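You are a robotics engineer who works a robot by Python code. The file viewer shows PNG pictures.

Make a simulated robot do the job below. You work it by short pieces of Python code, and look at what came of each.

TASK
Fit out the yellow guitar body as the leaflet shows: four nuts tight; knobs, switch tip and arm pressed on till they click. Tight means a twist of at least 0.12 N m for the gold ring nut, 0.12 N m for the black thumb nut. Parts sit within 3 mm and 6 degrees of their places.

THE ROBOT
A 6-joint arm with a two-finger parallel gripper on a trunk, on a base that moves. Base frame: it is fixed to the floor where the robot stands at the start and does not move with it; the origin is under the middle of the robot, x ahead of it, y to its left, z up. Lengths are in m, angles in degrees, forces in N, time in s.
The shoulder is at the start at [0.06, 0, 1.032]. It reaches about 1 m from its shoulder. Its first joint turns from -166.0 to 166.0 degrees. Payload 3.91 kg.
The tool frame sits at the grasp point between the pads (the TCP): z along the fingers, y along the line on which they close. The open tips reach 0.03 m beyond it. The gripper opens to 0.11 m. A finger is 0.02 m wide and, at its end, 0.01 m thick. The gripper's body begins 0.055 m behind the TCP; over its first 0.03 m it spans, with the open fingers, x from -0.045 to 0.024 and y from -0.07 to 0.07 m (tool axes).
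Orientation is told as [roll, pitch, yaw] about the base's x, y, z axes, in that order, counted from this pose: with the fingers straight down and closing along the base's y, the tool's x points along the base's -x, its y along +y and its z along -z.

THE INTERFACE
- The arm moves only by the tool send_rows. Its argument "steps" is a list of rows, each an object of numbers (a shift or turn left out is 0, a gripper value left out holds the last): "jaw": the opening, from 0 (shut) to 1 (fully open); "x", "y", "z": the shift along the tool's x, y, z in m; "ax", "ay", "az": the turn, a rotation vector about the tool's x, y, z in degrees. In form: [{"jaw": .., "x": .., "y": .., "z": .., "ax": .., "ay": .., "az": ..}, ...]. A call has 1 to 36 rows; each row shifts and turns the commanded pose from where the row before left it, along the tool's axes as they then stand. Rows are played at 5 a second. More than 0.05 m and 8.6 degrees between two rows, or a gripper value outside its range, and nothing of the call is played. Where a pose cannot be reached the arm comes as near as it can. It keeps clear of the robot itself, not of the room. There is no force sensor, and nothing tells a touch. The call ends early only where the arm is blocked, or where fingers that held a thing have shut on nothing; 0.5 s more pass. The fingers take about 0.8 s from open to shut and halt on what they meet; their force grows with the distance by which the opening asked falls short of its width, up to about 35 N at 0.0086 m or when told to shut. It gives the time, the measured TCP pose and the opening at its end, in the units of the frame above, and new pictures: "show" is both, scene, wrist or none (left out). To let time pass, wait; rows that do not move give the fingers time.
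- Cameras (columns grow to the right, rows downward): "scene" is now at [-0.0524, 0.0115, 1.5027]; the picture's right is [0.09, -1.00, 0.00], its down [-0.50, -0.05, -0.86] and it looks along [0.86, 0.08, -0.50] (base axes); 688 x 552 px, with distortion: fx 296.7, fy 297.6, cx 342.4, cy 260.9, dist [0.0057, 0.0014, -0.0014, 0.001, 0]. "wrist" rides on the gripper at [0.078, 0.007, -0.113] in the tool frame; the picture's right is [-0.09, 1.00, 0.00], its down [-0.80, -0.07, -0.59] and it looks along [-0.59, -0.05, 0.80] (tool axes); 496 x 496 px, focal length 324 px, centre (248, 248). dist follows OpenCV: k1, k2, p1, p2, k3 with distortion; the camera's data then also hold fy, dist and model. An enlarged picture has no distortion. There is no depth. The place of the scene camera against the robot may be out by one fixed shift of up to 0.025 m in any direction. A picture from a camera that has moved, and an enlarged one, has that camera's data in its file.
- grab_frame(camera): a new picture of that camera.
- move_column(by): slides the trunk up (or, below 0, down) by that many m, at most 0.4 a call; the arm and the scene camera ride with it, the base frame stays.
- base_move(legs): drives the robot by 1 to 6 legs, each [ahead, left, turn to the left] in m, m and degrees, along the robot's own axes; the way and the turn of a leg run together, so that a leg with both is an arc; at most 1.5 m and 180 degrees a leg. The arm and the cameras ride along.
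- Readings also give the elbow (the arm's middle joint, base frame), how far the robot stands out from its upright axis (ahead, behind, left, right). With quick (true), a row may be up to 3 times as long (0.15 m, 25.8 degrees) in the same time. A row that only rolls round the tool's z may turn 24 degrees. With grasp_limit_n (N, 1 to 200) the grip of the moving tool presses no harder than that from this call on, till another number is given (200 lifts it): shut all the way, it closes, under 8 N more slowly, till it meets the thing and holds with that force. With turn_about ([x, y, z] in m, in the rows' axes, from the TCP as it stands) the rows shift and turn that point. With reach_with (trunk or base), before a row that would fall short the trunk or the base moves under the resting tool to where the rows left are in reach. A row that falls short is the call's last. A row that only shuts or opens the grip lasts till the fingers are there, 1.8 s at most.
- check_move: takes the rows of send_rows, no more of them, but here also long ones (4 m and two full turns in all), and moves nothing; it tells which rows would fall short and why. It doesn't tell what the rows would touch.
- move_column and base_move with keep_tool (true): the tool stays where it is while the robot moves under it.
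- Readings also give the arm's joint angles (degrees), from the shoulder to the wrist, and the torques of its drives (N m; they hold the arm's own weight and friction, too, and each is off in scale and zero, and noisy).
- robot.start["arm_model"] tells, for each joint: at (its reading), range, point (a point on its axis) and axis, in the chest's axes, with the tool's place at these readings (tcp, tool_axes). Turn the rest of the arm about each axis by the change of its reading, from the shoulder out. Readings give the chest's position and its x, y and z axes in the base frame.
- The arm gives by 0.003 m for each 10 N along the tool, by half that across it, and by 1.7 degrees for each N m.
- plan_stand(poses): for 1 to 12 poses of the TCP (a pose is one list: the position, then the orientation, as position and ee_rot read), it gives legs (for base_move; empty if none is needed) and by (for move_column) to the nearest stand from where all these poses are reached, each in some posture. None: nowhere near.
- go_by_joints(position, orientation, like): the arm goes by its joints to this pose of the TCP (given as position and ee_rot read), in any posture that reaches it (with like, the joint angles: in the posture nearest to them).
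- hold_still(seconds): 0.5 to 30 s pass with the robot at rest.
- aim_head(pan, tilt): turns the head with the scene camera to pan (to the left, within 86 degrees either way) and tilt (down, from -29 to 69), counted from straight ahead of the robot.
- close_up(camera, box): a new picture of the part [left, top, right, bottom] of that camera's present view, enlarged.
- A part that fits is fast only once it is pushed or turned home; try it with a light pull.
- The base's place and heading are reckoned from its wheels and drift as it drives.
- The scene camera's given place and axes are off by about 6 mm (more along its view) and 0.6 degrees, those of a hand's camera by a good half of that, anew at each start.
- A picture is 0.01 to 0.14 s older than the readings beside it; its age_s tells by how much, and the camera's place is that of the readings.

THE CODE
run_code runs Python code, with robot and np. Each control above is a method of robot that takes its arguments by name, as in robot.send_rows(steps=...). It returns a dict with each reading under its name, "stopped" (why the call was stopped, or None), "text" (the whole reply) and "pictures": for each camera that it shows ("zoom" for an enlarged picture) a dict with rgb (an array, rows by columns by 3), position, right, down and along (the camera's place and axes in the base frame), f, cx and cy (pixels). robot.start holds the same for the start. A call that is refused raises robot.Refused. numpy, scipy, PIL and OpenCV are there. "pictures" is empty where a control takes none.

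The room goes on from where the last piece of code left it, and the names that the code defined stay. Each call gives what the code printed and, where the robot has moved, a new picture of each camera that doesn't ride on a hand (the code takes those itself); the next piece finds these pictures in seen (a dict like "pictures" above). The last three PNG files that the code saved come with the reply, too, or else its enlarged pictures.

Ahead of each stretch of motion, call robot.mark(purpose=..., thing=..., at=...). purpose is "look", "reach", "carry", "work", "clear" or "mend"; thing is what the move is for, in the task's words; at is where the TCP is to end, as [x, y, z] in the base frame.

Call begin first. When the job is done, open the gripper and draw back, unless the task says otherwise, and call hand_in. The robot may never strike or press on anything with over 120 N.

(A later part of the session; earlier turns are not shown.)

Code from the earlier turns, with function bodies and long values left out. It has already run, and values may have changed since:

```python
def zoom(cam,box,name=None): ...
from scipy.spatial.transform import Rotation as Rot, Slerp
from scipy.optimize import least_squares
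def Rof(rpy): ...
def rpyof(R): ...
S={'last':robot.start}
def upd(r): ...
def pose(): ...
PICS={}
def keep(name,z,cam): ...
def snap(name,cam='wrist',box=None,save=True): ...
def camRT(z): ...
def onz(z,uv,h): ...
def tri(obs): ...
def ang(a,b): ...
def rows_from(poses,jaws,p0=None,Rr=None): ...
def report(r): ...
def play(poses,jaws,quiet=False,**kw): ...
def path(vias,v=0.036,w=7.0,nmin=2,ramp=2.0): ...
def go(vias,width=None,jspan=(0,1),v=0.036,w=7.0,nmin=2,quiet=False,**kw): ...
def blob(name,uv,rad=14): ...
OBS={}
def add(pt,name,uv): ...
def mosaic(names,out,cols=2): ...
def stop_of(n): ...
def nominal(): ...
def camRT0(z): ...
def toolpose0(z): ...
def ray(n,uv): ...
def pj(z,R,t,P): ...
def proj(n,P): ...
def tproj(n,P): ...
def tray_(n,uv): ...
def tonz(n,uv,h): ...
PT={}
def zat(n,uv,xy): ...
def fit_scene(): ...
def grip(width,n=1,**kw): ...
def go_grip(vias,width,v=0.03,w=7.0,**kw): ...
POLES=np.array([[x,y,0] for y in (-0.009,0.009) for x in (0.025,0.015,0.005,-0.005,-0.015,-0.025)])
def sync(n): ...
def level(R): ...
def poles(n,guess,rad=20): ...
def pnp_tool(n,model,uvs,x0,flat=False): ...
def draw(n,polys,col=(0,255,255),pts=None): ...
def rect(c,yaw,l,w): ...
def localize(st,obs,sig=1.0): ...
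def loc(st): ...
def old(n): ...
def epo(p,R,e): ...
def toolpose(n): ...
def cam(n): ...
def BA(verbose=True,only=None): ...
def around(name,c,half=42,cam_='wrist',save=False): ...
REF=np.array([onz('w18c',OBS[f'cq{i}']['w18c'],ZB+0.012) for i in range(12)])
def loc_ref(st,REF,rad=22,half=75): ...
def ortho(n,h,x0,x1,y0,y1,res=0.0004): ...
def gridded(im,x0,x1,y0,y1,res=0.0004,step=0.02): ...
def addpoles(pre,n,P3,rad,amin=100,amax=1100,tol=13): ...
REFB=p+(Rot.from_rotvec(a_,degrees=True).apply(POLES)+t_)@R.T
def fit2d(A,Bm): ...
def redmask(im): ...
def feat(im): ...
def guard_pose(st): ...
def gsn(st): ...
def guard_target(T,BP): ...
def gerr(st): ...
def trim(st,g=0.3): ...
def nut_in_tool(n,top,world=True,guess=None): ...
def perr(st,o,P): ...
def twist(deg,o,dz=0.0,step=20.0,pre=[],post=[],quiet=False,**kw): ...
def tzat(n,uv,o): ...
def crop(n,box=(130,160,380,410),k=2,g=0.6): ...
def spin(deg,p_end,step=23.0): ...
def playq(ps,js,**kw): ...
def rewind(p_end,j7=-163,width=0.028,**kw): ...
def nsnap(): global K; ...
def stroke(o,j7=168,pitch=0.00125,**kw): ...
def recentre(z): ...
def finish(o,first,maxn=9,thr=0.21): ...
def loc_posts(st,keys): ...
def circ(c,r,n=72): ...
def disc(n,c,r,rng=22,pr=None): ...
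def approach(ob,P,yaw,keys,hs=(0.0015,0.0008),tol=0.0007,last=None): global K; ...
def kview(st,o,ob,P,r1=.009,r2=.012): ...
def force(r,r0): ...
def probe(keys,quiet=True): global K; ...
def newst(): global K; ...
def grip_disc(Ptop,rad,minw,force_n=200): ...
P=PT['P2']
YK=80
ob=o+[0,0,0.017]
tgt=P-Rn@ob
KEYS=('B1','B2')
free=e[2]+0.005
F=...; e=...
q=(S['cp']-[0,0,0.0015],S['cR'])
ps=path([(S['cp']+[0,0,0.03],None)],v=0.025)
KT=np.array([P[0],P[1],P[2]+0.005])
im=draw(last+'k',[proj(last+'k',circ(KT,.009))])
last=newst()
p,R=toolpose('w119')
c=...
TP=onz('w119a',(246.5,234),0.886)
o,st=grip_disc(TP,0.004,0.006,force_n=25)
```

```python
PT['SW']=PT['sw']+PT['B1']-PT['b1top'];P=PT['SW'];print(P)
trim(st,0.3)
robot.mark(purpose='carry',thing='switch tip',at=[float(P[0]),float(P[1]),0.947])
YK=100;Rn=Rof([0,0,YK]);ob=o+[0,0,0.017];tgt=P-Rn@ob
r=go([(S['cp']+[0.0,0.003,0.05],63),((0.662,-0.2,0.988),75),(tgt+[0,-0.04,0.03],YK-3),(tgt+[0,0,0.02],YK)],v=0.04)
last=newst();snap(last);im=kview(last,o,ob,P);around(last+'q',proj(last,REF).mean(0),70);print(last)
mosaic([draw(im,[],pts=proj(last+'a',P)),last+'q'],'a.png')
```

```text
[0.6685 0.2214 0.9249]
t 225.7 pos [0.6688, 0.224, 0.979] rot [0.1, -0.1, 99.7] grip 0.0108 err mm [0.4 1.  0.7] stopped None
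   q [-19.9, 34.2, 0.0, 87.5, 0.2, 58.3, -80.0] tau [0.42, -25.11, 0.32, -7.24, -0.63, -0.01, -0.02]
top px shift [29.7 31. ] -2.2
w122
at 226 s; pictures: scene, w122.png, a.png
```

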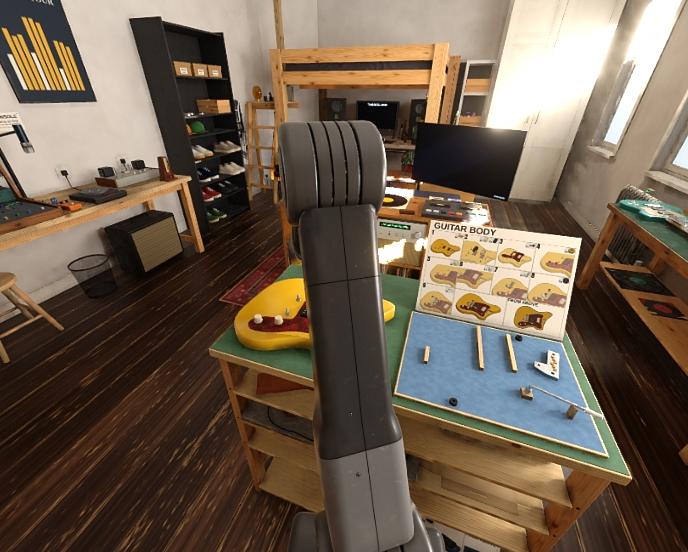

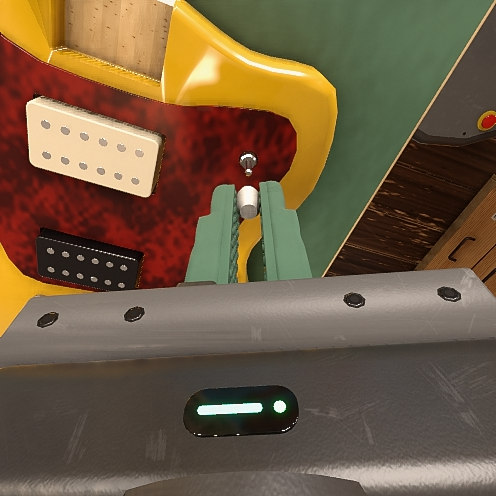

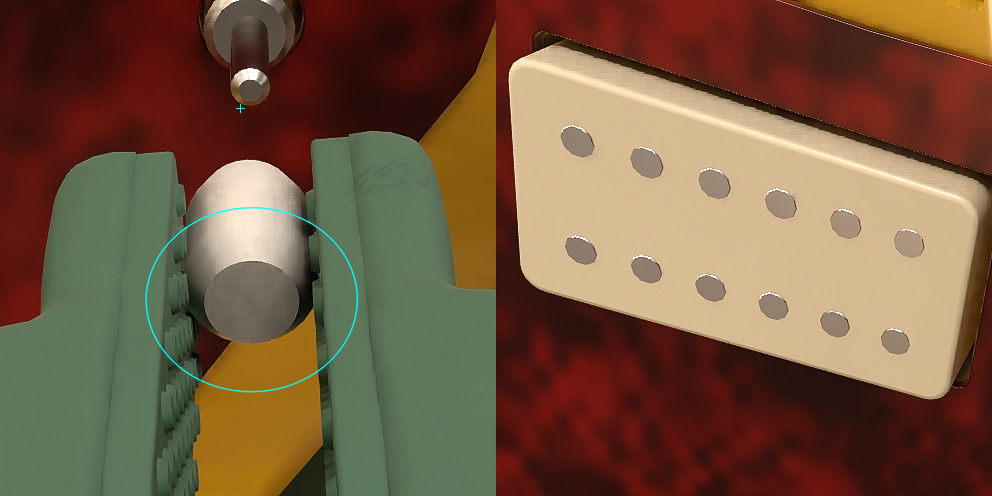

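```python
around('w122s',(248,168))
Q0=np.array([PT[f'cq{i}'] for i in range(12)])
U=np.array([blob('w122q',uv,22)[0] for uv in [(413,243),(349,223),(284,203),(218,183),(150,162),(81,141),(399,341),(338,324),(277,306),(214,288),(150,269),(85,250)]])
print(proj('w122q',Q0)-U)
p,R=toolpose('w122');Qt=(Q0-p)@R
def res(x): return (tproj('w122q',Rot.from_rotvec(x[3:]).apply(POLES)+x[:3])-U).ravel()
d=Qt[0]-Qt[5];s=least_squares(res,np.r_[Qt.mean(0),0,0,np.arctan2(d[1],d[0])],x_scale=1e-3);REF2=p+(Rot.from_rotvec(s.x[3:]).apply(POLES)+s.x[:3])@R.T
print(np.abs(s.fun).max(),REF2.mean(0),Q0.mean(0),REF2[:,2])
print(tri([('w17b',OBS['sw']['w17b']),('w22sw',OBS['sw']['w22sw']),('w1c',OBS['swtop']['w1c']),('w0b',OBS['swtop']['w0b'])]))
print(tri([('w17b',OBS['sw']['w17b']),('w22sw',OBS['sw']['w22sw']),('w122a',(250,89))]))
print('collar',tri([('w17b',(254,245)),('w22sw',(257,242)),('w122a',(249,33))]))
mosaic([(255*(PICS['w122s']['rgb']/255.)**0.6).astype(np.uint8)],'a.png',1)
```

```text
[[ 1.7931  9.3617]
 [ 2.3637 11.2051]
 [ 2.6352 10.8131]
 [ 1.7233  0.283 ]
 [ 3.5397  9.6784]
 [ 3.3361  7.4916]
 [ 2.3827  8.4895]
 [ 2.9506  8.6674]
 [ 3.2116  9.5931]
 [ 3.9334 10.384 ]
 [ 4.2191  9.8221]
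 [ 5.1964 11.9466]]
0.15022932983515602 [0.7568 0.2198 0.9139] [0.7563 0.221  0.9145] [0.9139 0.9139 0.9138 0.9138 0.9138 0.9138 0.9139 0.9139 0.9139 0.9139 0.9139 0.9139]
(array([0.6678, 0.2199, 0.9219]), array([0.0005, 0.0002, 0.0009, 0.0003]))
(array([0.6676, 0.2204, 0.9224]), array([0.0002, 0.0001, 0.0001]))
collar (array([0.6676, 0.2205, 0.9073]), array([0.0005, 0.0004, 0.0001]))
at 226 s; pictures: a.png
```

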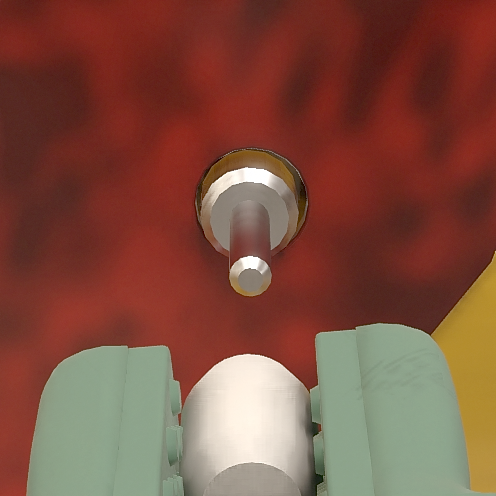

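```python
g=onz('w122s',(251.5,203),0.9044);print('hole',g,zat('w122s',(250.5,279.5),g),zat('w122s',(250,220),g))
for h in(0.922,0.923,0.924): print(onz('w122s',(250.5,279.5),h))
dS=onz('s119body',(362,198),0.9139)-REF2[0],onz('s119body',(305.5,185),0.9139)-REF2[6];print(dS)
for h in(0.922,0.923,0.924): print('scene',onz('s119body',(328.5,322),h)-np.mean(dS,0))
P=onz('w122s',(250.5,279.5),0.9229);PT['SW']=P;tgt=P-Rn@ob;perr('w122',ob,P)
T0=S['last']['joint torques']
def probe2():
    import io,contextlib
    st=newst();loc_ref(st,REF2,rad=24,half=80);p,R=toolpose(st);e=p+R@ob-P;F=force(S['last'],T0)
    print(st,'cmd',((S['cp']+S['cR']@ob-P)*1e3).round(1),'is',(e*1e3).round(1),'F',F,S['last']['joint torques']);return st,e,F
trim('w122',0.7)
r=go([(tgt+[0,0,0.002],YK)],v=0.006,quiet=True);last,e,F=probe2();T0=S['last']['joint torques']
mosaic([draw(kview(last,o,ob,P,r1=.004),[proj(last+'a',circ(P-[0,0,.015],.004))])],'a.png',1)
```

```text
hole [0.6674 0.2199 0.9044] [0.6677 0.2199 0.9237] [0.6676 0.2199 0.909 ]
[0.6676 0.2206 0.922 ]
[0.6676 0.2202 0.923 ]
[0.6677 0.2197 0.924 ]
(array([-0.0003,  0.001 ,  0.    ]), array([-0.0005,  0.0009, -0.    ]))
scene [0.6697 0.2199 0.922 ]
scene [0.6686 0.2198 0.923 ]
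scene [0.6676 0.2197 0.924 ]
w122 tcp [0.6676 0.2237 0.9791] [ 0.1 -0.1 99.7] part-post mm [-0.   2.  22.7] cmd err [-0.8  0.7  0.8]
loc w123 12 [-0.3   0.08  0.64  0.15 -0.21 -0.68] 0.8
w123 cmd [0. 0. 2.] is [ 0.3 -0.2  1.2] F [-0.1  0.1 -0. ] [0.48, -25.09, 0.29, -7.31, -0.67, -0.03, -0.01]
top px shift [0.  0.2] 23.7
at 227 s; pictures: scene, a.png
```

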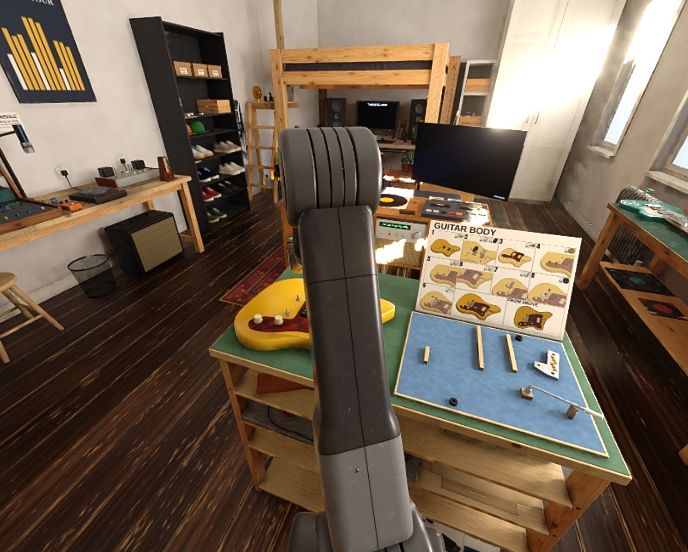

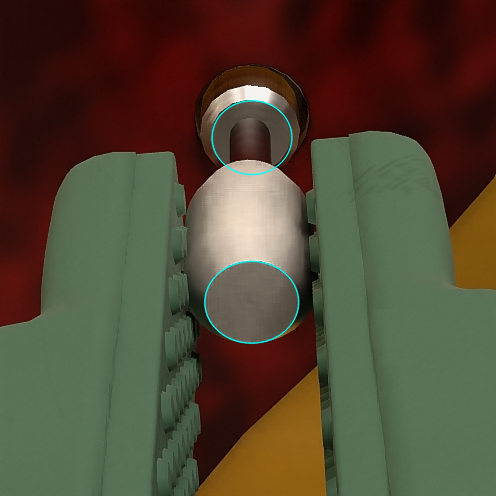

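```python
trim(last,0.5)
r=go([(tgt+[0,0,-0.004],YK)],v=0.003,quiet=True);last,e,F=probe2();free=e[2]+0.004;im=kview(last,o,ob,P,r1=.004);ims=[im]
if e[2]<-0.0025 and F[2]<4:
    robot.mark(purpose='work',thing='switch tip',at=[float(P[0]),float(P[1]),0.945])
    r=go([(tgt+[-e[0]/2,-e[1]/2,-0.0165-free],YK)],v=0.004,quiet=True,grasp_limit_n=200);last,e,F=probe2();ims.append(kview(last,o,ob,P,r1=.004))
mosaic(ims,'a.png',2)
```

```text
loc w124 12 [-0.01 -0.77  0.45 -0.04 -0.23 -1.1 ] 0.6
w124 cmd [ 0.  0. -4.] is [ 0.   0.5 -3.4] F [-0.4  1.6  4.3] [1.39, -23.2, 0.35, -6.07, -0.74, 0.01, -0.06]
top px shift [-0.2  0.2] 25.4
at 228 s; pictures: scene, a.png
```

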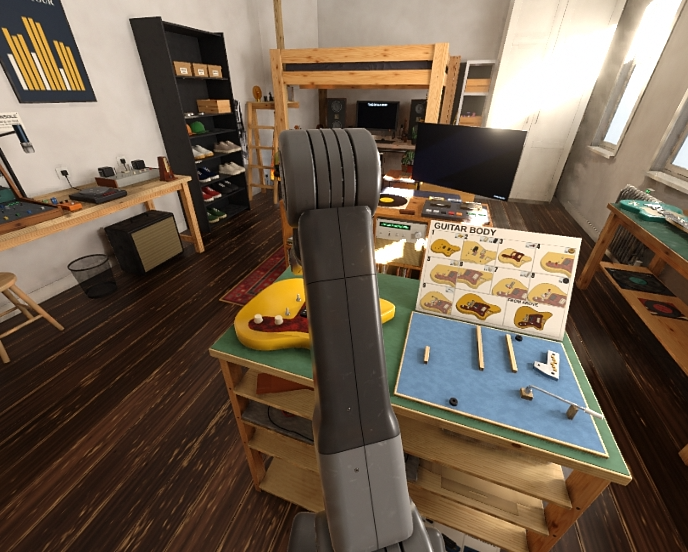

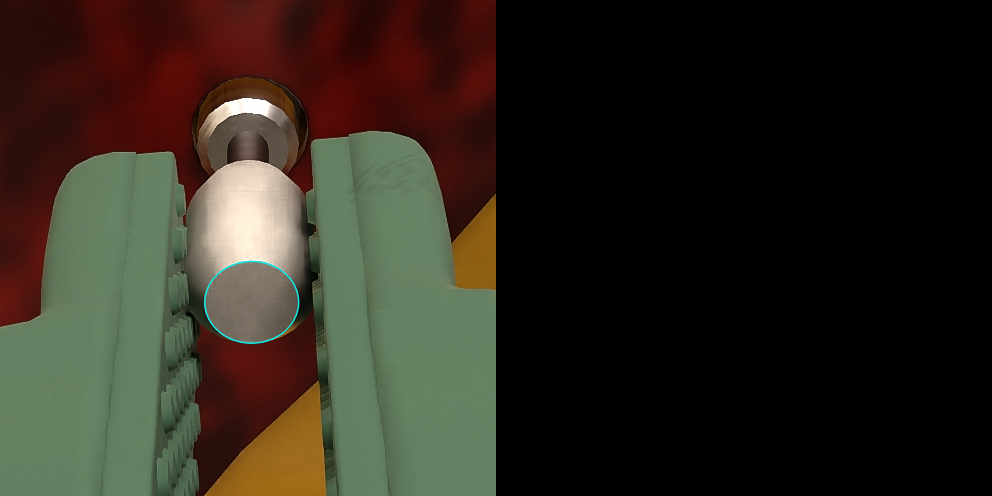

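```python
robot.mark(purpose='work',thing='switch tip',at=[float(P[0]),float(P[1]),0.945])
r=go([(tgt+[0,0.0006,-0.008],YK)],v=0.003,quiet=True);last,e,F=probe2();ims=[kview(last,o,ob,P,r1=.004)]
if e[2]<-0.0062:
    r=go([(tgt+[0,0.0006,-0.017],YK)],v=0.004,quiet=True,grasp_limit_n=200);last,e,F=probe2();ims.append(kview(last,o,ob,P,r1=.004))
mosaic(ims,'a.png',2)
```

```text
loc w125 12 [-0.13 -0.41 -0.25  0.06  0.48 -0.89] 0.5
w125 cmd [ 0.   0.6 -8. ] is [-0.2  0.3 -5.5] F [-2.  -0.3  6.8] [0.46, -21.53, 0.3, -6.71, -0.46, -0.48, -0.02]
top px shift [0.  0.2] 24.0
at 229 s; pictures: scene, a.png
```

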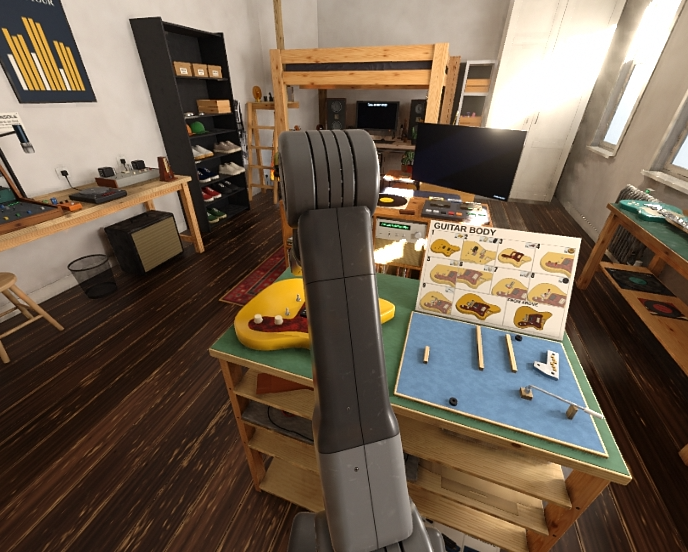

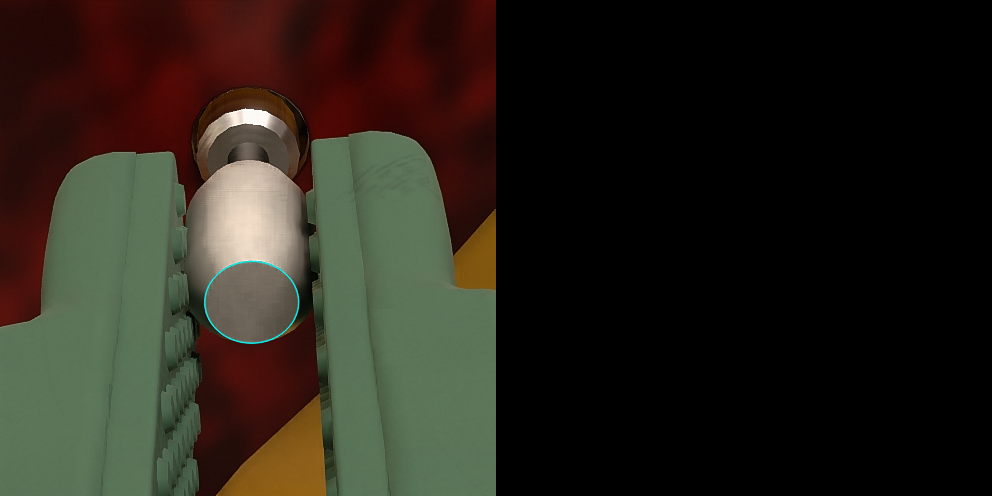

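```python
r=go([(tgt+[-0.0003,0.0005,-0.0135],YK)],v=0.003,quiet=True,grasp_limit_n=200);last,e,F=probe2();ims=[kview(last,o,ob,P,r1=.004)]
snap('s126leaf','scene',[452,290,505,326],save=False)
mosaic(ims+['s126leaf'],'a.png',2)
```

```text
loc w126 12 [ 0.11 -0.29 -0.06  0.07  0.15 -0.52] 0.4
w126 cmd [ -0.3   0.5 -13.5] is [ -0.1   0.4 -10.9] F [-0.2  0.   8.3] [0.2, -20.79, 0.29, -5.09, -0.31, -0.07, 0.02]
top px shift [-0.2  0. ] 24.5
at 230 s; pictures: scene, a.png
```

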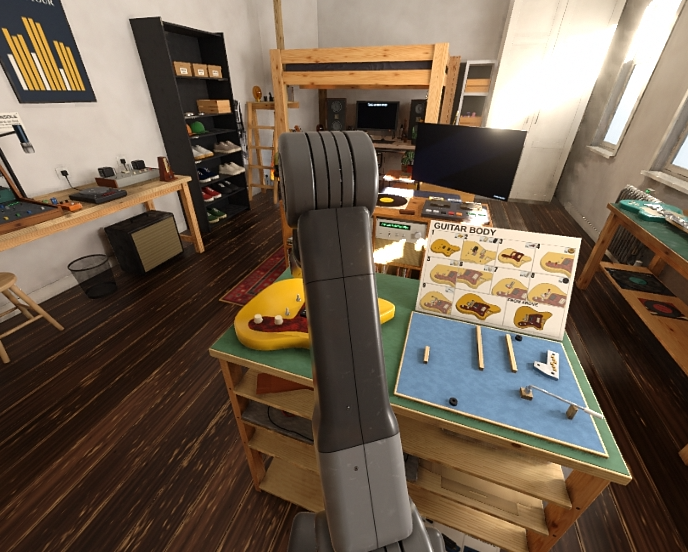

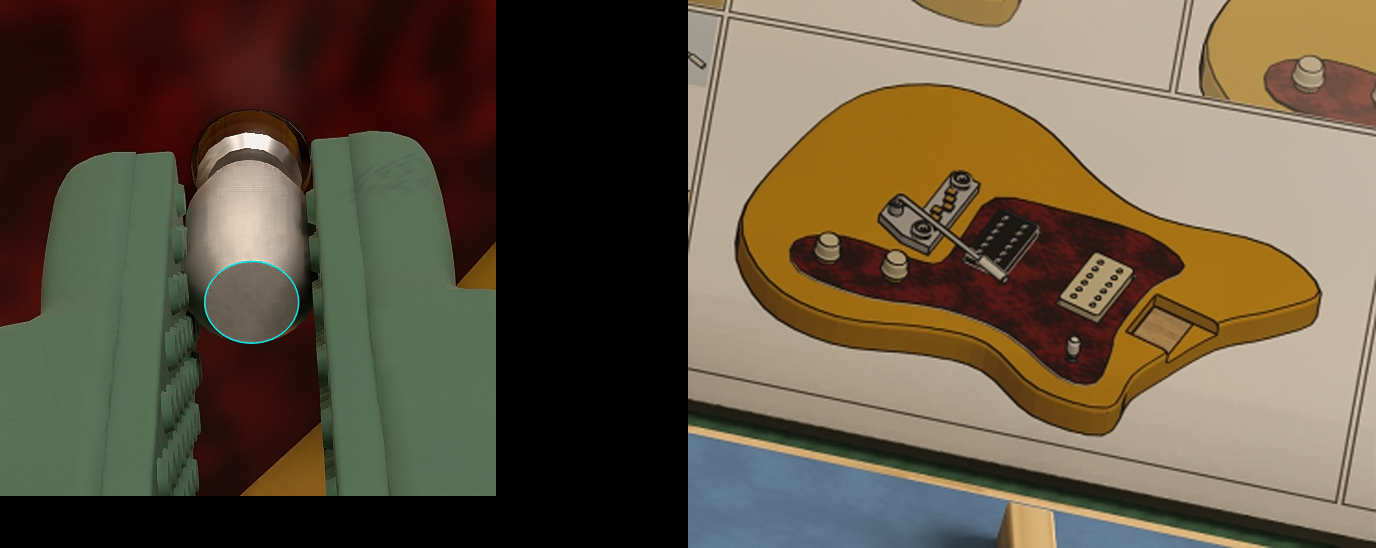

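```python
r=go([(tgt+[-0.0003,0.0005,-0.018],YK)],v=0.003,quiet=True);last,e,F=probe2();ims=[kview(last,o,ob,P,r1=.004)]
if F[2]>14:
    r=go([(tgt+[-0.0003,0.0005,e[2]+0.0013],YK)],v=0.003,quiet=True);last,e,F=probe2();ims.append(kview(last,o,ob,P,r1=.004))
mosaic(ims,'a.png',2)
```

```text
loc w127 12 [-0.23  0.21  0.33  0.2   0.04 -0.41] 0.8
w127 cmd [ -0.3   0.5 -18. ] is [  0.    0.5 -12. ] F [-0.5  0.5 17.1] [-0.13, -16.01, 0.2, -2.6, -0.02, -0.08, -0.01]
top px shift [-1.   2.5] 23.9
loc w128 12 [-0.11  0.03  0.25  0.1  -0.07 -0.43] 0.4
w128 cmd [ -0.3   0.5 -10.7] is [ -0.1   0.4 -11.7] F [ 1.3 -1.1 -4.3] [0.01, -27.72, 0.2, -7.85, -0.56, 0.14, -0.01]
top px shift [-1.   3.8] 24.8
at 232 s; pictures: scene, a.png
```

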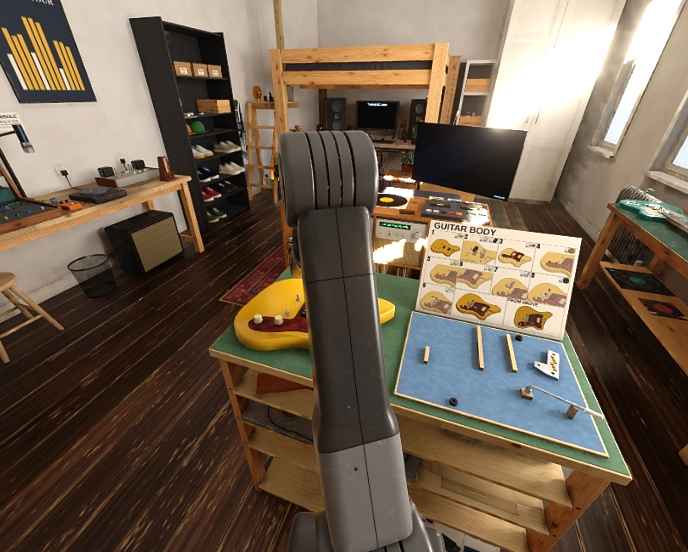

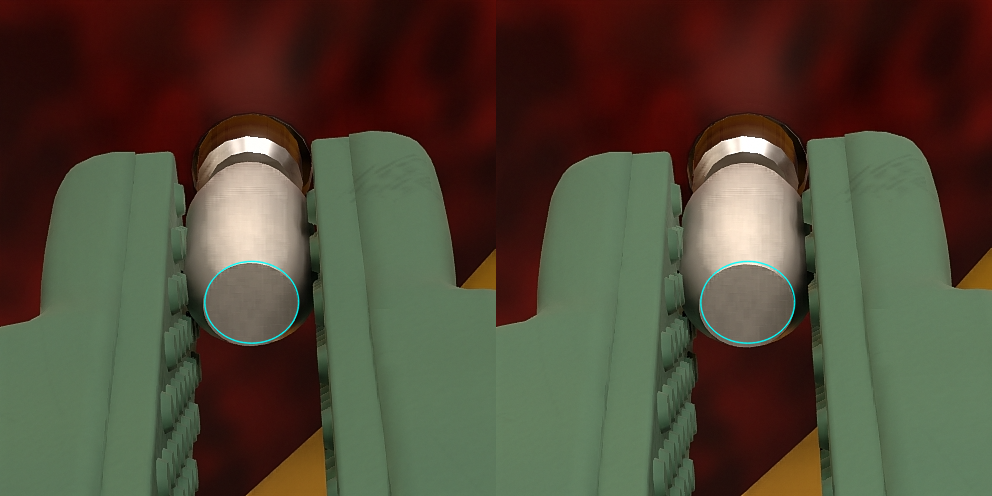

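```python
robot.mark(purpose='clear',thing='switch tip',at=[float(P[0]),float(P[1]),0.976])
q=(S['cp']-[0,0,0.0012],S['cR']);ps=path([(S['cp']+[0,0,0.03],None)],v=0.025)
r=play([q,q]+ps,[None,0.04/0.11]+[None]*len(ps))
last=newst();loc_ref(last,REF2);KT=P+[0,0,0.0057];around(last+'k',proj(last,KT));c=disc(last+'k',KT,0.004);print(c,zat(last+'k',c[0],P),P);im=draw(last+'k',[proj(last+'k',circ(KT,.004))])
trim(last,0.3)
hA=np.array([0.691,-0.3695,0.880]);hB=np.array([0.6252,-0.335,0.880]);Gc=hB+(hA-hB)*0.56
robot.mark(purpose='reach',thing='bridge',at=[float(Gc[0]),float(Gc[1]),0.901])
r=go([((0.667,0.10,0.988),75),((Gc[0],Gc[1]+0.03,0.975),-21),((Gc[0],Gc[1],0.945),-27.6)],v=0.042,w=8.2)
last=newst();snap(last);print(last)
for k,X in dict(A=hA,B=hB,C=[0.6485,-0.3116,0.88]).items(): around(last+k,proj(last,X))
mosaic([last+'A',last+'B',last+'C','w119A','w119B','w111b'],'a.png',3);snap('s130body','scene',[300,300,370,356],save=False);mosaic([im,'s130body'],'b.png')
```

```text
t 234.0 pos [0.6674, 0.2223, 0.9753] rot [0.0, 0.1, 100.4] grip 0.0393 err mm [ 0.2  0.  -0.3] stopped None
   q [-19.9, 34.3, 0.0, 87.9, -0.1, 57.7, -80.4] tau [0.49, -24.59, 0.23, -7.73, -0.66, 0.06, -0.02]
loc w129 12 [-0.55  0.48 -0.03  0.33  0.47 -0.38] 0.5
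(array([247.0484, 250.5438]), 25.84273274130265) [0.6677 0.2202 0.9292] [0.6676 0.2202 0.9229]
t 238.7 pos [0.6619, -0.3527, 0.9461] rot [0.1, -0.5, -27.7] grip 0.0393 err mm [-0.1  1.6  1.1] stopped None
   q [39.8, 56.8, 0.0, 51.0, 0.0, 71.7, -12.0] tau [0.16, -36.31, 0.24, -8.7, -0.76, -0.04, 0.06]
w130
at 239 s; pictures: scene, w130.png, a.png, b.png
```

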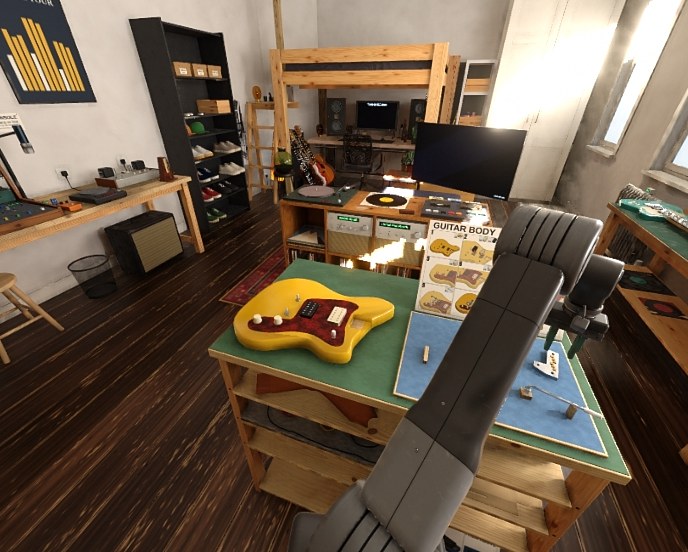

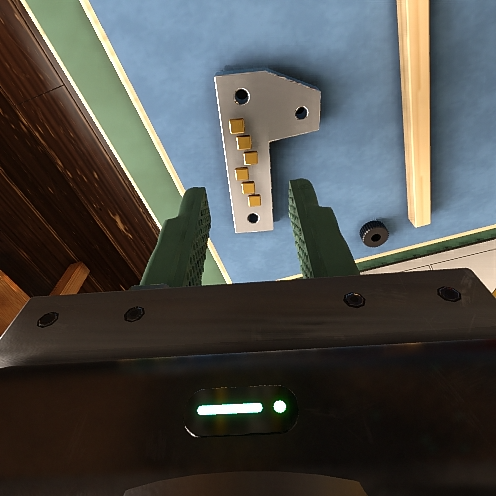

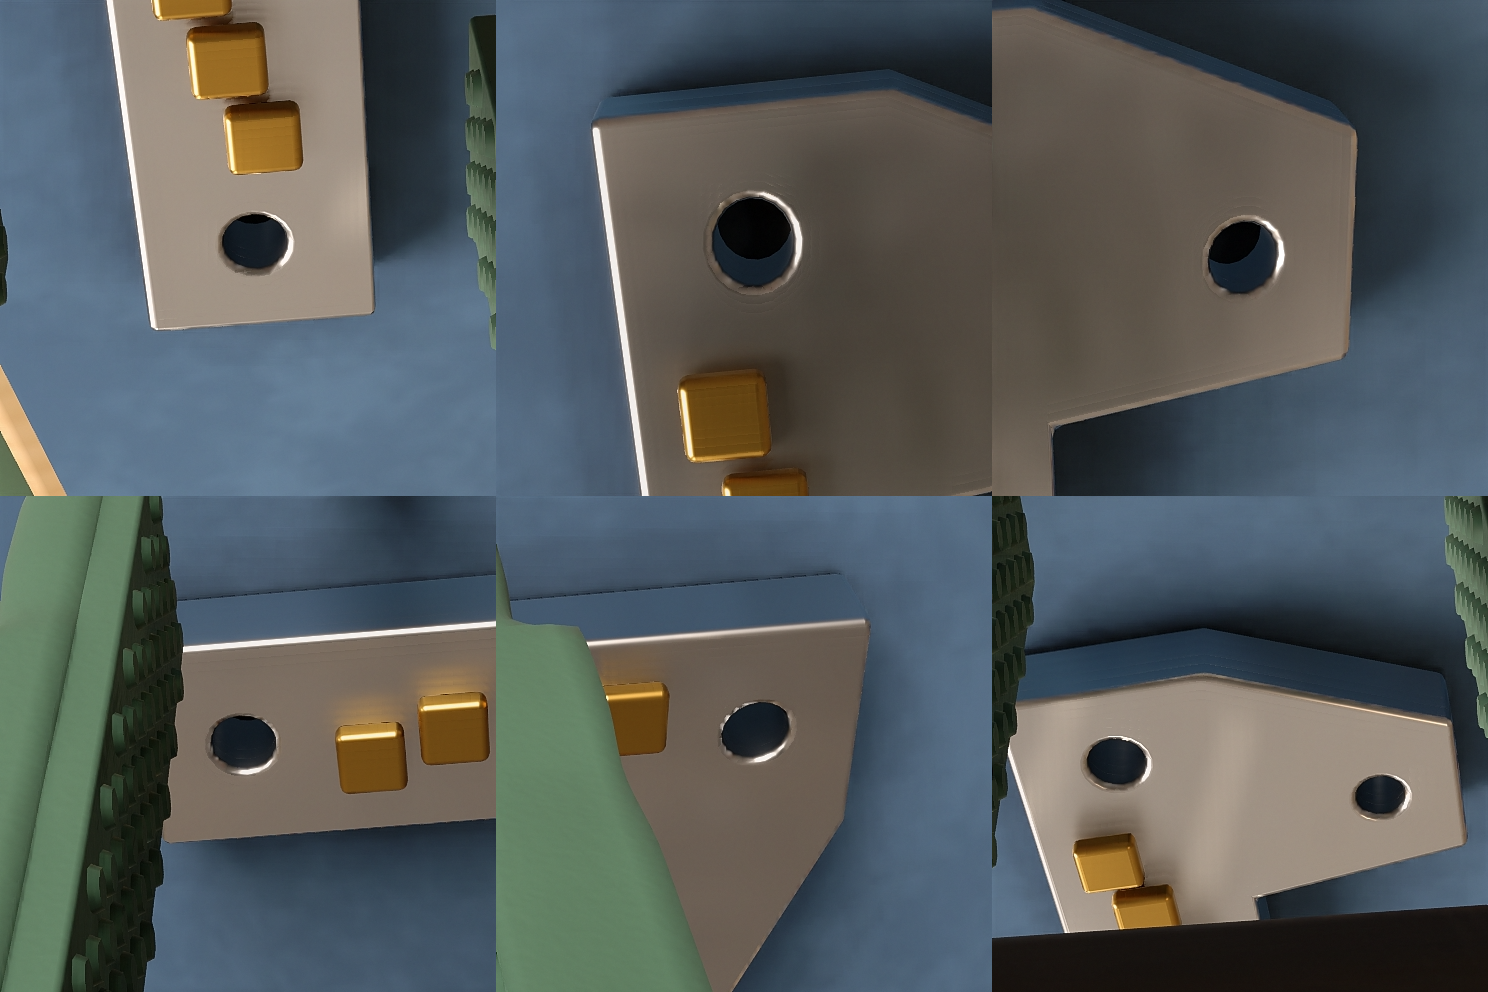

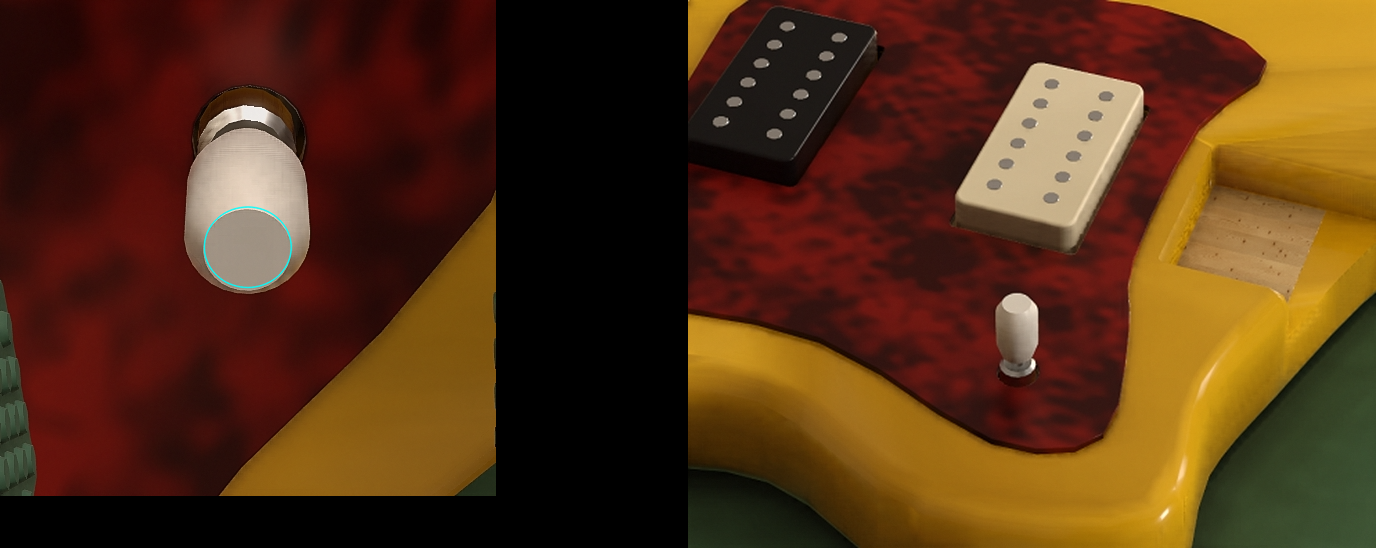

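```python
for k,n,uv in [('A','w130A',(256,243.5)),('B','w130B',(257.5,242)),('C','w130C',(251.5,254.5)),('A','w119A',(243,248)),('B','w119B',(261.5,236)),('B','w111b',(125.5,266)),('C','w111b',(390,300))]: add('br'+k,n,uv)
around('w130n',(374,233))
def prune():
    keepst={'w30','w34','w74','w90','w94','w110','w114','w118'}
    for k in('B1','B2','P1','P2'):
        for n in list(OBS[k]):
            if stop_of(n) not in keepst and int(stop_of(n)[1:])<130: OBS[k].pop(n)
prune();BA(only='br|B1|B2|P1|P2|knob')
hA,hB,hC=PT['brA'],PT['brB'],PT['brC'];ZBR=np.mean([hA[2],hB[2],hC[2]]);d=(hA-hB)/np.linalg.norm(hA-hB);yb=ang(hB,hA);nn=np.array([-d[1],d[0],0])
print('len',np.linalg.norm(hA-hB),np.linalg.norm(PT['B1']-PT['B2']),yb,ang(PT['B1'],PT['B2']),'C',(hC-hB)@d,(hC-hB)@nn)
for n,uv in[('w130C',(60,425)),('w130A',(150,329)),('w130A',(374,312)),('w130B',(97,124)),('w130C',(356,357)),('w130C',(365,130))]:
    X=onz(n,uv,ZBR)-hB;print(round(X@d,4),round(X@nn,4))
print('hole',np.linalg.norm(onz('w130B',(216,242),ZBR)-onz('w130B',(299,242),ZBR)),np.linalg.norm(onz('w130C',(216,256),ZBR)-onz('w130C',(285,253),ZBR)))
trim('w130',0.5)
Gc=hB+d*0.040;Gc[2]=ZBR+0.030-0.0085
r=go([(Gc,yb)],v=0.016)
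last=newst();snap(last);print(last)
for k,X in dict(A=hA,B=hB,C=hC).items(): around(last+k,proj(last,X))
mosaic([draw(last+k,[proj(last+k,circ(PT['br'+k],.0038))]) for k in 'ABC']+['w130n'],'a.png',2)
```

```text
cam [-0.77 -0.83 -2.53 -3.86  0.96 -0.47 -0.42  0.99  0.08 -1.16  0.57  0.29] sd [0.22 0.15 0.68 0.71 0.88 0.65 0.12 0.14 0.59 0.3  0.24 1.2 ] rms 0.31 t [ 0.0779  0.006  -0.1159]
w118 [-0.21 -0.08  0.08 -0.09 -0.06 -0.36]
w119 [ 0.38  0.02  0.08  0.05 -0.25 -0.18]
w130 [-0.24 -0.25 -0.08 -0.14  0.17 -0.1 ]
knob1 [ 0.484  -0.2507  0.8856] [0.2 0.2 0.7] [0.1 0.4 0.5 0.1 0.6 0.3]
knob2 [ 0.5907 -0.2898  0.8854] [0.2 0.2 0.7] [0.6 0.4 0.5]
P1 [0.7066 0.4459 0.9254] [0.2 0.2 0.7] [0.6 0.3 0.4]
P2 [0.707  0.3862 0.9258] [0.2 0.2 0.7] [0.3 0.3 0.3 0.2 0.1]
B1 [0.7565 0.3739 0.9267] [0.2 0.1 0.7] [0.5 0.2 0.4 0.6 0.2 0.4 0.2 0.9]
B2 [0.8284 0.3562 0.9265] [0.4 0.2 0.8] [0.2 0.4 0.6]
brB [ 0.6251 -0.3344  0.8794] [0.2 0.2 0.7] [0.4 0.4 0.2 0.7]
brC [ 0.6491 -0.3119  0.8795] [0.3 0.2 0.8] [0.8 0.5 0. ]
brA [ 0.6911 -0.3689  0.8792] [0.3 0.2 0.8] [0.2 0.2]
len 0.07447336391417488 0.07411711976353395 -27.620647523302328 -13.825201799069966 C 0.010848372866573789 0.031040572705196785
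0.0247 0.013
0.0847 -0.013
0.0848 0.0127
-0.0104 -0.0127
0.0209 0.0409
0.0013 0.0409
hole 0.007304910247749719 0.006235360110821207
t 240.0 pos [0.6614, -0.3526, 0.9009] rot [-0.1, -0.1, -27.9] grip 0.0393 err mm [0.9 0.4 0. ] stopped None
   q [39.7, 59.7, 0.0, 52.8, 0.0, 67.1, -11.9] tau [0.63, -37.05, 0.16, -8.54, -0.69, -0.04, -0.03]
w131
at 240 s; pictures: scene, w131.png, a.png
```

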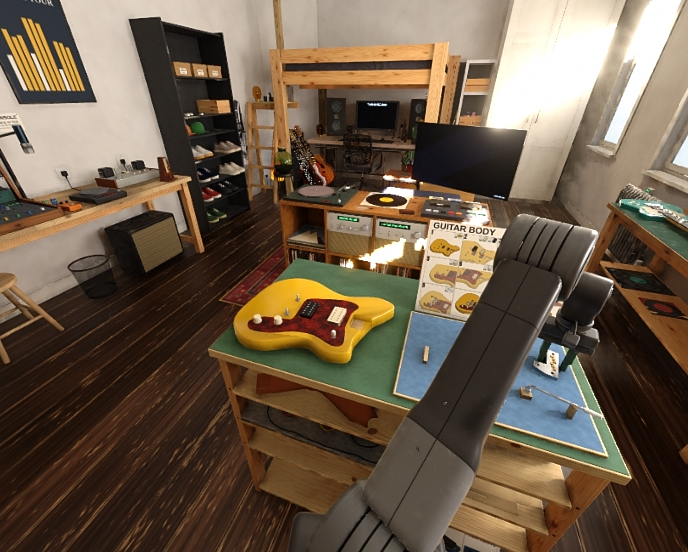

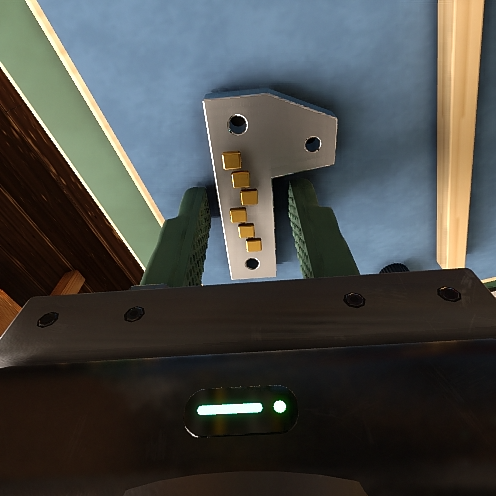

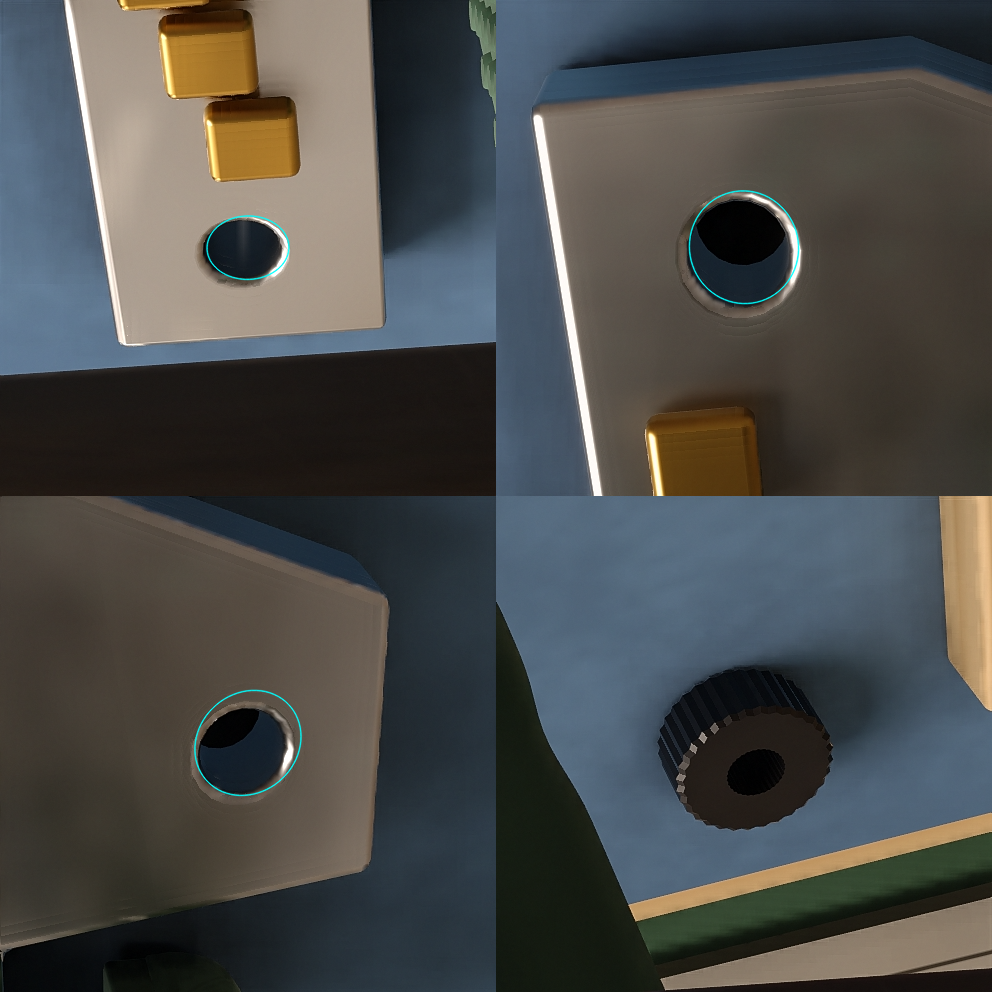

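```python
for k,uv in dict(A=(245,251),B=(245,254),C=(244,256)).items(): add('br'+k,'w131'+k,uv)
add('tn2','w130n',(259.5,276));loc('w131')
p,R=toolpose('w131');HT={k:(PT['br'+k]-p)@R for k in 'ABC'};print(HT)
r=grip(0.0,grasp_limit_n=200)
if r['grip_width']>0.02:
    trim('w131',0.3)
    YK=ang(PT['B1'],PT['B2']);Rn=Rof([0,0,YK]);P=(PT['B1']+PT['B2'])/2;o=(HT['A']+HT['B'])/2;o[1]=0;ob=o+[0,0,0.011];tgt=P-Rn@ob
    robot.mark(purpose='carry',thing='bridge',at=[float(tgt[0]),float(tgt[1]),0.937])
    r=go([(S['cp']+[0.0,0.004,0.05],-27),((0.675,-0.18,0.99),-24),(tgt+[-0.012,-0.05,0.028],YK-0.5),(tgt+[0,0,0.012],YK)],v=0.04)
    last=newst();snap(last);print(last)
    for k in 'ABC': around(last+k,tproj(last,HT[k]))
    around(last+'q',proj(last,REFB).mean(0),70)
    mosaic([draw(last+k,[tproj(last+k,circ(HT[k],.0038))],pts=proj(last+k,[PT['B1'],PT['B2']])) for k in 'ABC']+[last+'q'],'a.png',2)
```

```text
loc w131 [-0.27  0.46  0.05 -0.25 -0.05  0.67] [ 0.1  0.9 -0.  -1.7  0.1  0.7]
{'A': array([-0.0344, -0.0007,  0.0219]), 'B': array([ 0.0401, -0.001 ,  0.0215]), 'C': array([0.0293, 0.0301, 0.0214])}
t 241.0 pos [0.6612, -0.3527, 0.9009] rot [-0.1, -0.1, -27.9] grip 0.0253 err mm [0.7 0.3 0. ] stopped None
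   q [39.7, 59.7, 0.0, 52.9, 0.0, 67.1, -11.9] tau [0.15, -36.33, 0.18, -8.53, -0.7, 0.16, 0.02]
t 246.6 pos [0.7943, 0.3648, 0.9705] rot [-0.2, 0.1, -13.9] grip 0.0253 err mm [-0.9  0.4 -0.8] stopped None
   q [-27.8, 53.1, 0.0, 53.8, -0.1, 73.2, 41.7] tau [0.23, -36.06, 0.21, -9.46, -0.83, 0.07, 0.04]
w132
at 247 s; pictures: scene, w132.png, a.png
```

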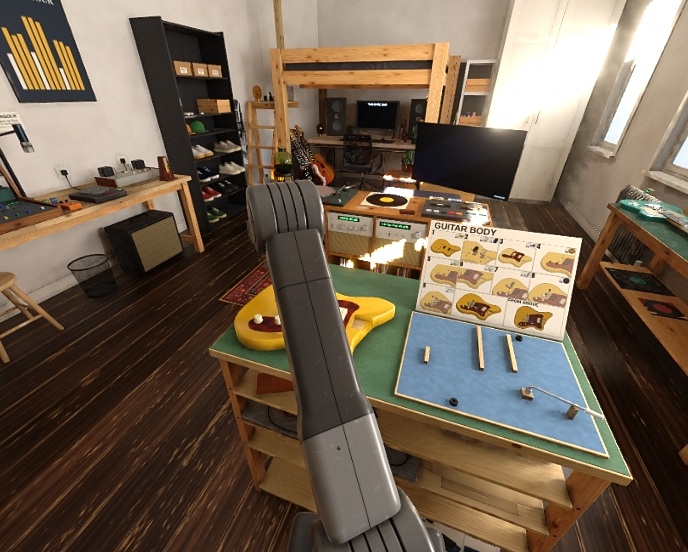

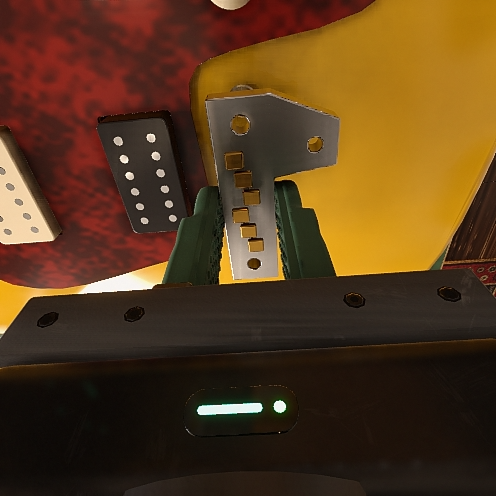

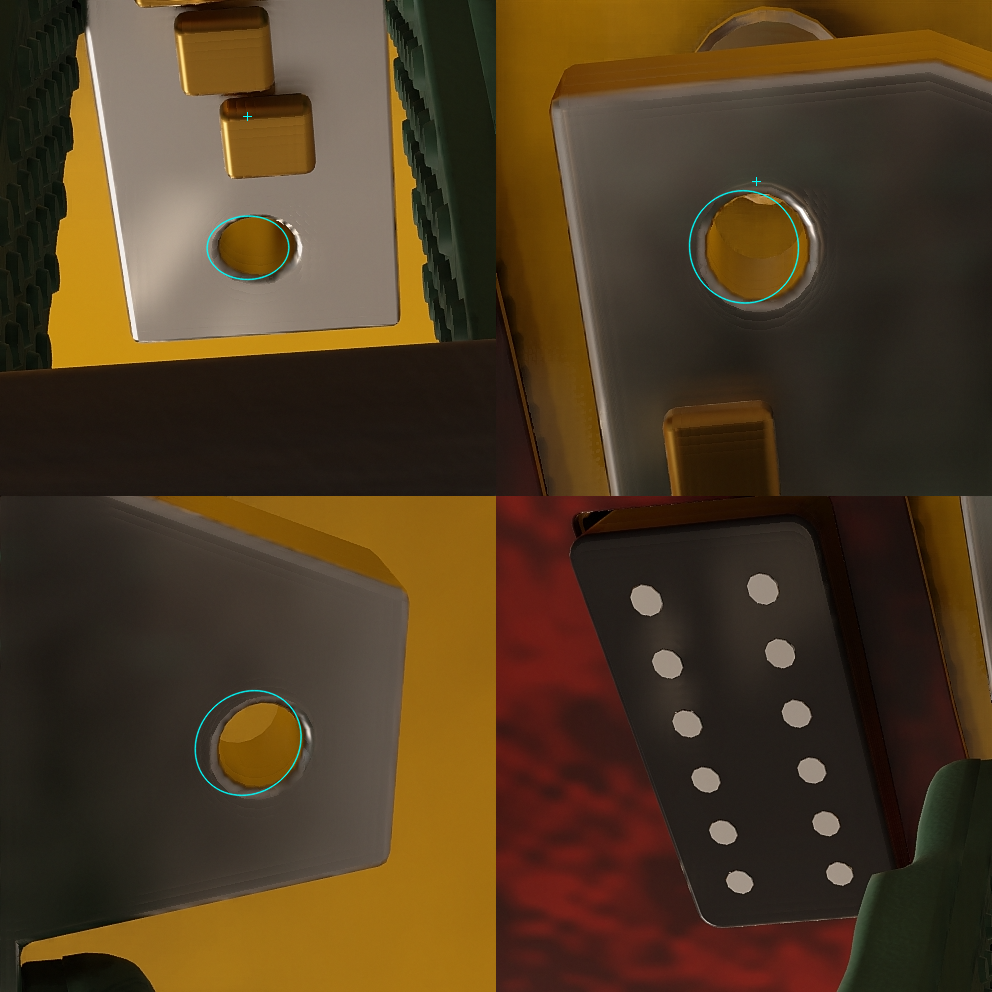

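```python
localize('w132',[('w132B',PT['B1'],np.array([264,180.]))])
HT={k:tonz('w132'+k,uv,HT[k][2]) for k,uv in dict(A=(258,248),B=(261,248),C=(260,250)).items()};print(HT)
def ref_from(n,guess,rad=24):
    U=np.array([blob(n,uv,rad)[0] for uv in guess]);p,R=toolpose(n);Qt=(np.array([onz(n,uv,0.914) for uv in U])-p)@R
    def res(x): return (tproj(n,Rot.from_rotvec(x[3:]).apply(POLES)+x[:3])-U).ravel()
    d=Qt[0]-Qt[5];s=least_squares(res,np.r_[Qt.mean(0),0,0,np.arctan2(d[1],d[0])],x_scale=1e-3);Q=p+(Rot.from_rotvec(s.x[3:]).apply(POLES)+s.x[:3])@R.T
    print('ref',np.abs(s.fun).max().round(2),Q.mean(0));return Q
REF3=ref_from('w132q',[(150,104),(171,168),(191,228),(210,284),(227,336),(244,386),(267,93),(284,157),(300,218),(315,274),(330,328),(343,378)])
th,M,t,e_=fit2d([Rn@HT['A'],Rn@HT['B']],[PT['B2'],PT['B1']]);YK=YK+th;Rn=Rof([0,0,YK]);ob=(HT['A']+HT['B'])/2+[0,0,0.011];tgt=P-Rn@ob;print(YK,tgt,e_)
T0=S['last']['joint torques']
def probe3():
    st=newst();loc_ref(st,REF3,rad=26,half=85);p,R=toolpose(st);e=p+R@ob-P;F=force(S['last'],T0)
    print(st,'cmd',((S['cp']+S['cR']@ob-P)*1e3).round(1),'is',(e*1e3).round(1),'A',((p+R@(HT['A']+[0,0,.011])-PT['B2'])*1e3).round(1),'B',((p+R@(HT['B']+[0,0,.011])-PT['B1'])*1e3).round(1),'F',F);return st,e,F
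perr('w132',ob,P);trim('w132',0.7)
r=go([(tgt+[0,0,0.0015],YK)],v=0.005,quiet=True);last,e,F=probe3()
if np.linalg.norm(e[:2])<0.001:
    trim(last,0.5);r=go([(tgt+[0,0,-0.006],YK)],v=0.004,quiet=True);last,e,F=probe3()
    if F[2]<6 and e[2]<-0.004:
        r=go([(tgt+[0,0,-0.0215],YK)],v=0.005,quiet=True);last,e,F=probe3()
for k in 'ABC': around(last+k,tproj(last,HT[k]))
mosaic([draw(last+k,[tproj(last+k,circ(HT[k],.0038))],pts=proj(last+k,[PT['B1'],PT['B2']])) for k in 'ABC'],'a.png',3)
```

```text
loc w132 [ 0.01 -0.25  0.03 -0.09  0.01  0.08] [-0.2  0.1]
{'A': array([-0.0345,  0.0002,  0.0219]), 'B': array([ 0.04  , -0.0001,  0.0215]), 'C': array([0.0291, 0.031 , 0.0214])}
ref 0.13 [0.7779 0.3087 0.9135]
-14.028397902113847 [0.7951 0.3643 0.9593] [[ 0.1588 -0.0391]
 [-0.1588  0.0391]]
w132 tcp [0.7944 0.365  0.9711] [ -0.3   0.2 -13.9] part-post mm [-0.8  0.6 11.8] cmd err [-0.8  0.7 -0.2]
loc w133 12 [-0.07  0.09 -0.57  0.29  0.09 -0.06] 0.5
w133 cmd [0.  0.  1.5] is [-0.5  0.1  1.9] A [-0.3  0.2  1.7] B [-0.7  0.1  2.1] F [-0.4  0.   0.9]
loc w134 12 [ 0.51  1.01 -0.12  0.22 -0.03  0.57] 0.5
w134 cmd [ 0.  0. -6.] is [-0.   0.4 -6.9] A [ 0.1  0.4 -6.9] B [-0.2  0.4 -6.9] F [ 0.2 -0.2 -0.4]
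loc w135 12 [ 0.25  0.99 -0.01  0.08 -0.04  0.21] 0.5
w135 cmd [  0.    0.  -21.5] is [  0.5  -0.1 -22.2] A [  0.7  -0.1 -22.2] B [  0.3  -0.2 -22.1] F [-0.2 -0.   0.8]
at 250 s; pictures: scene, a.png
```

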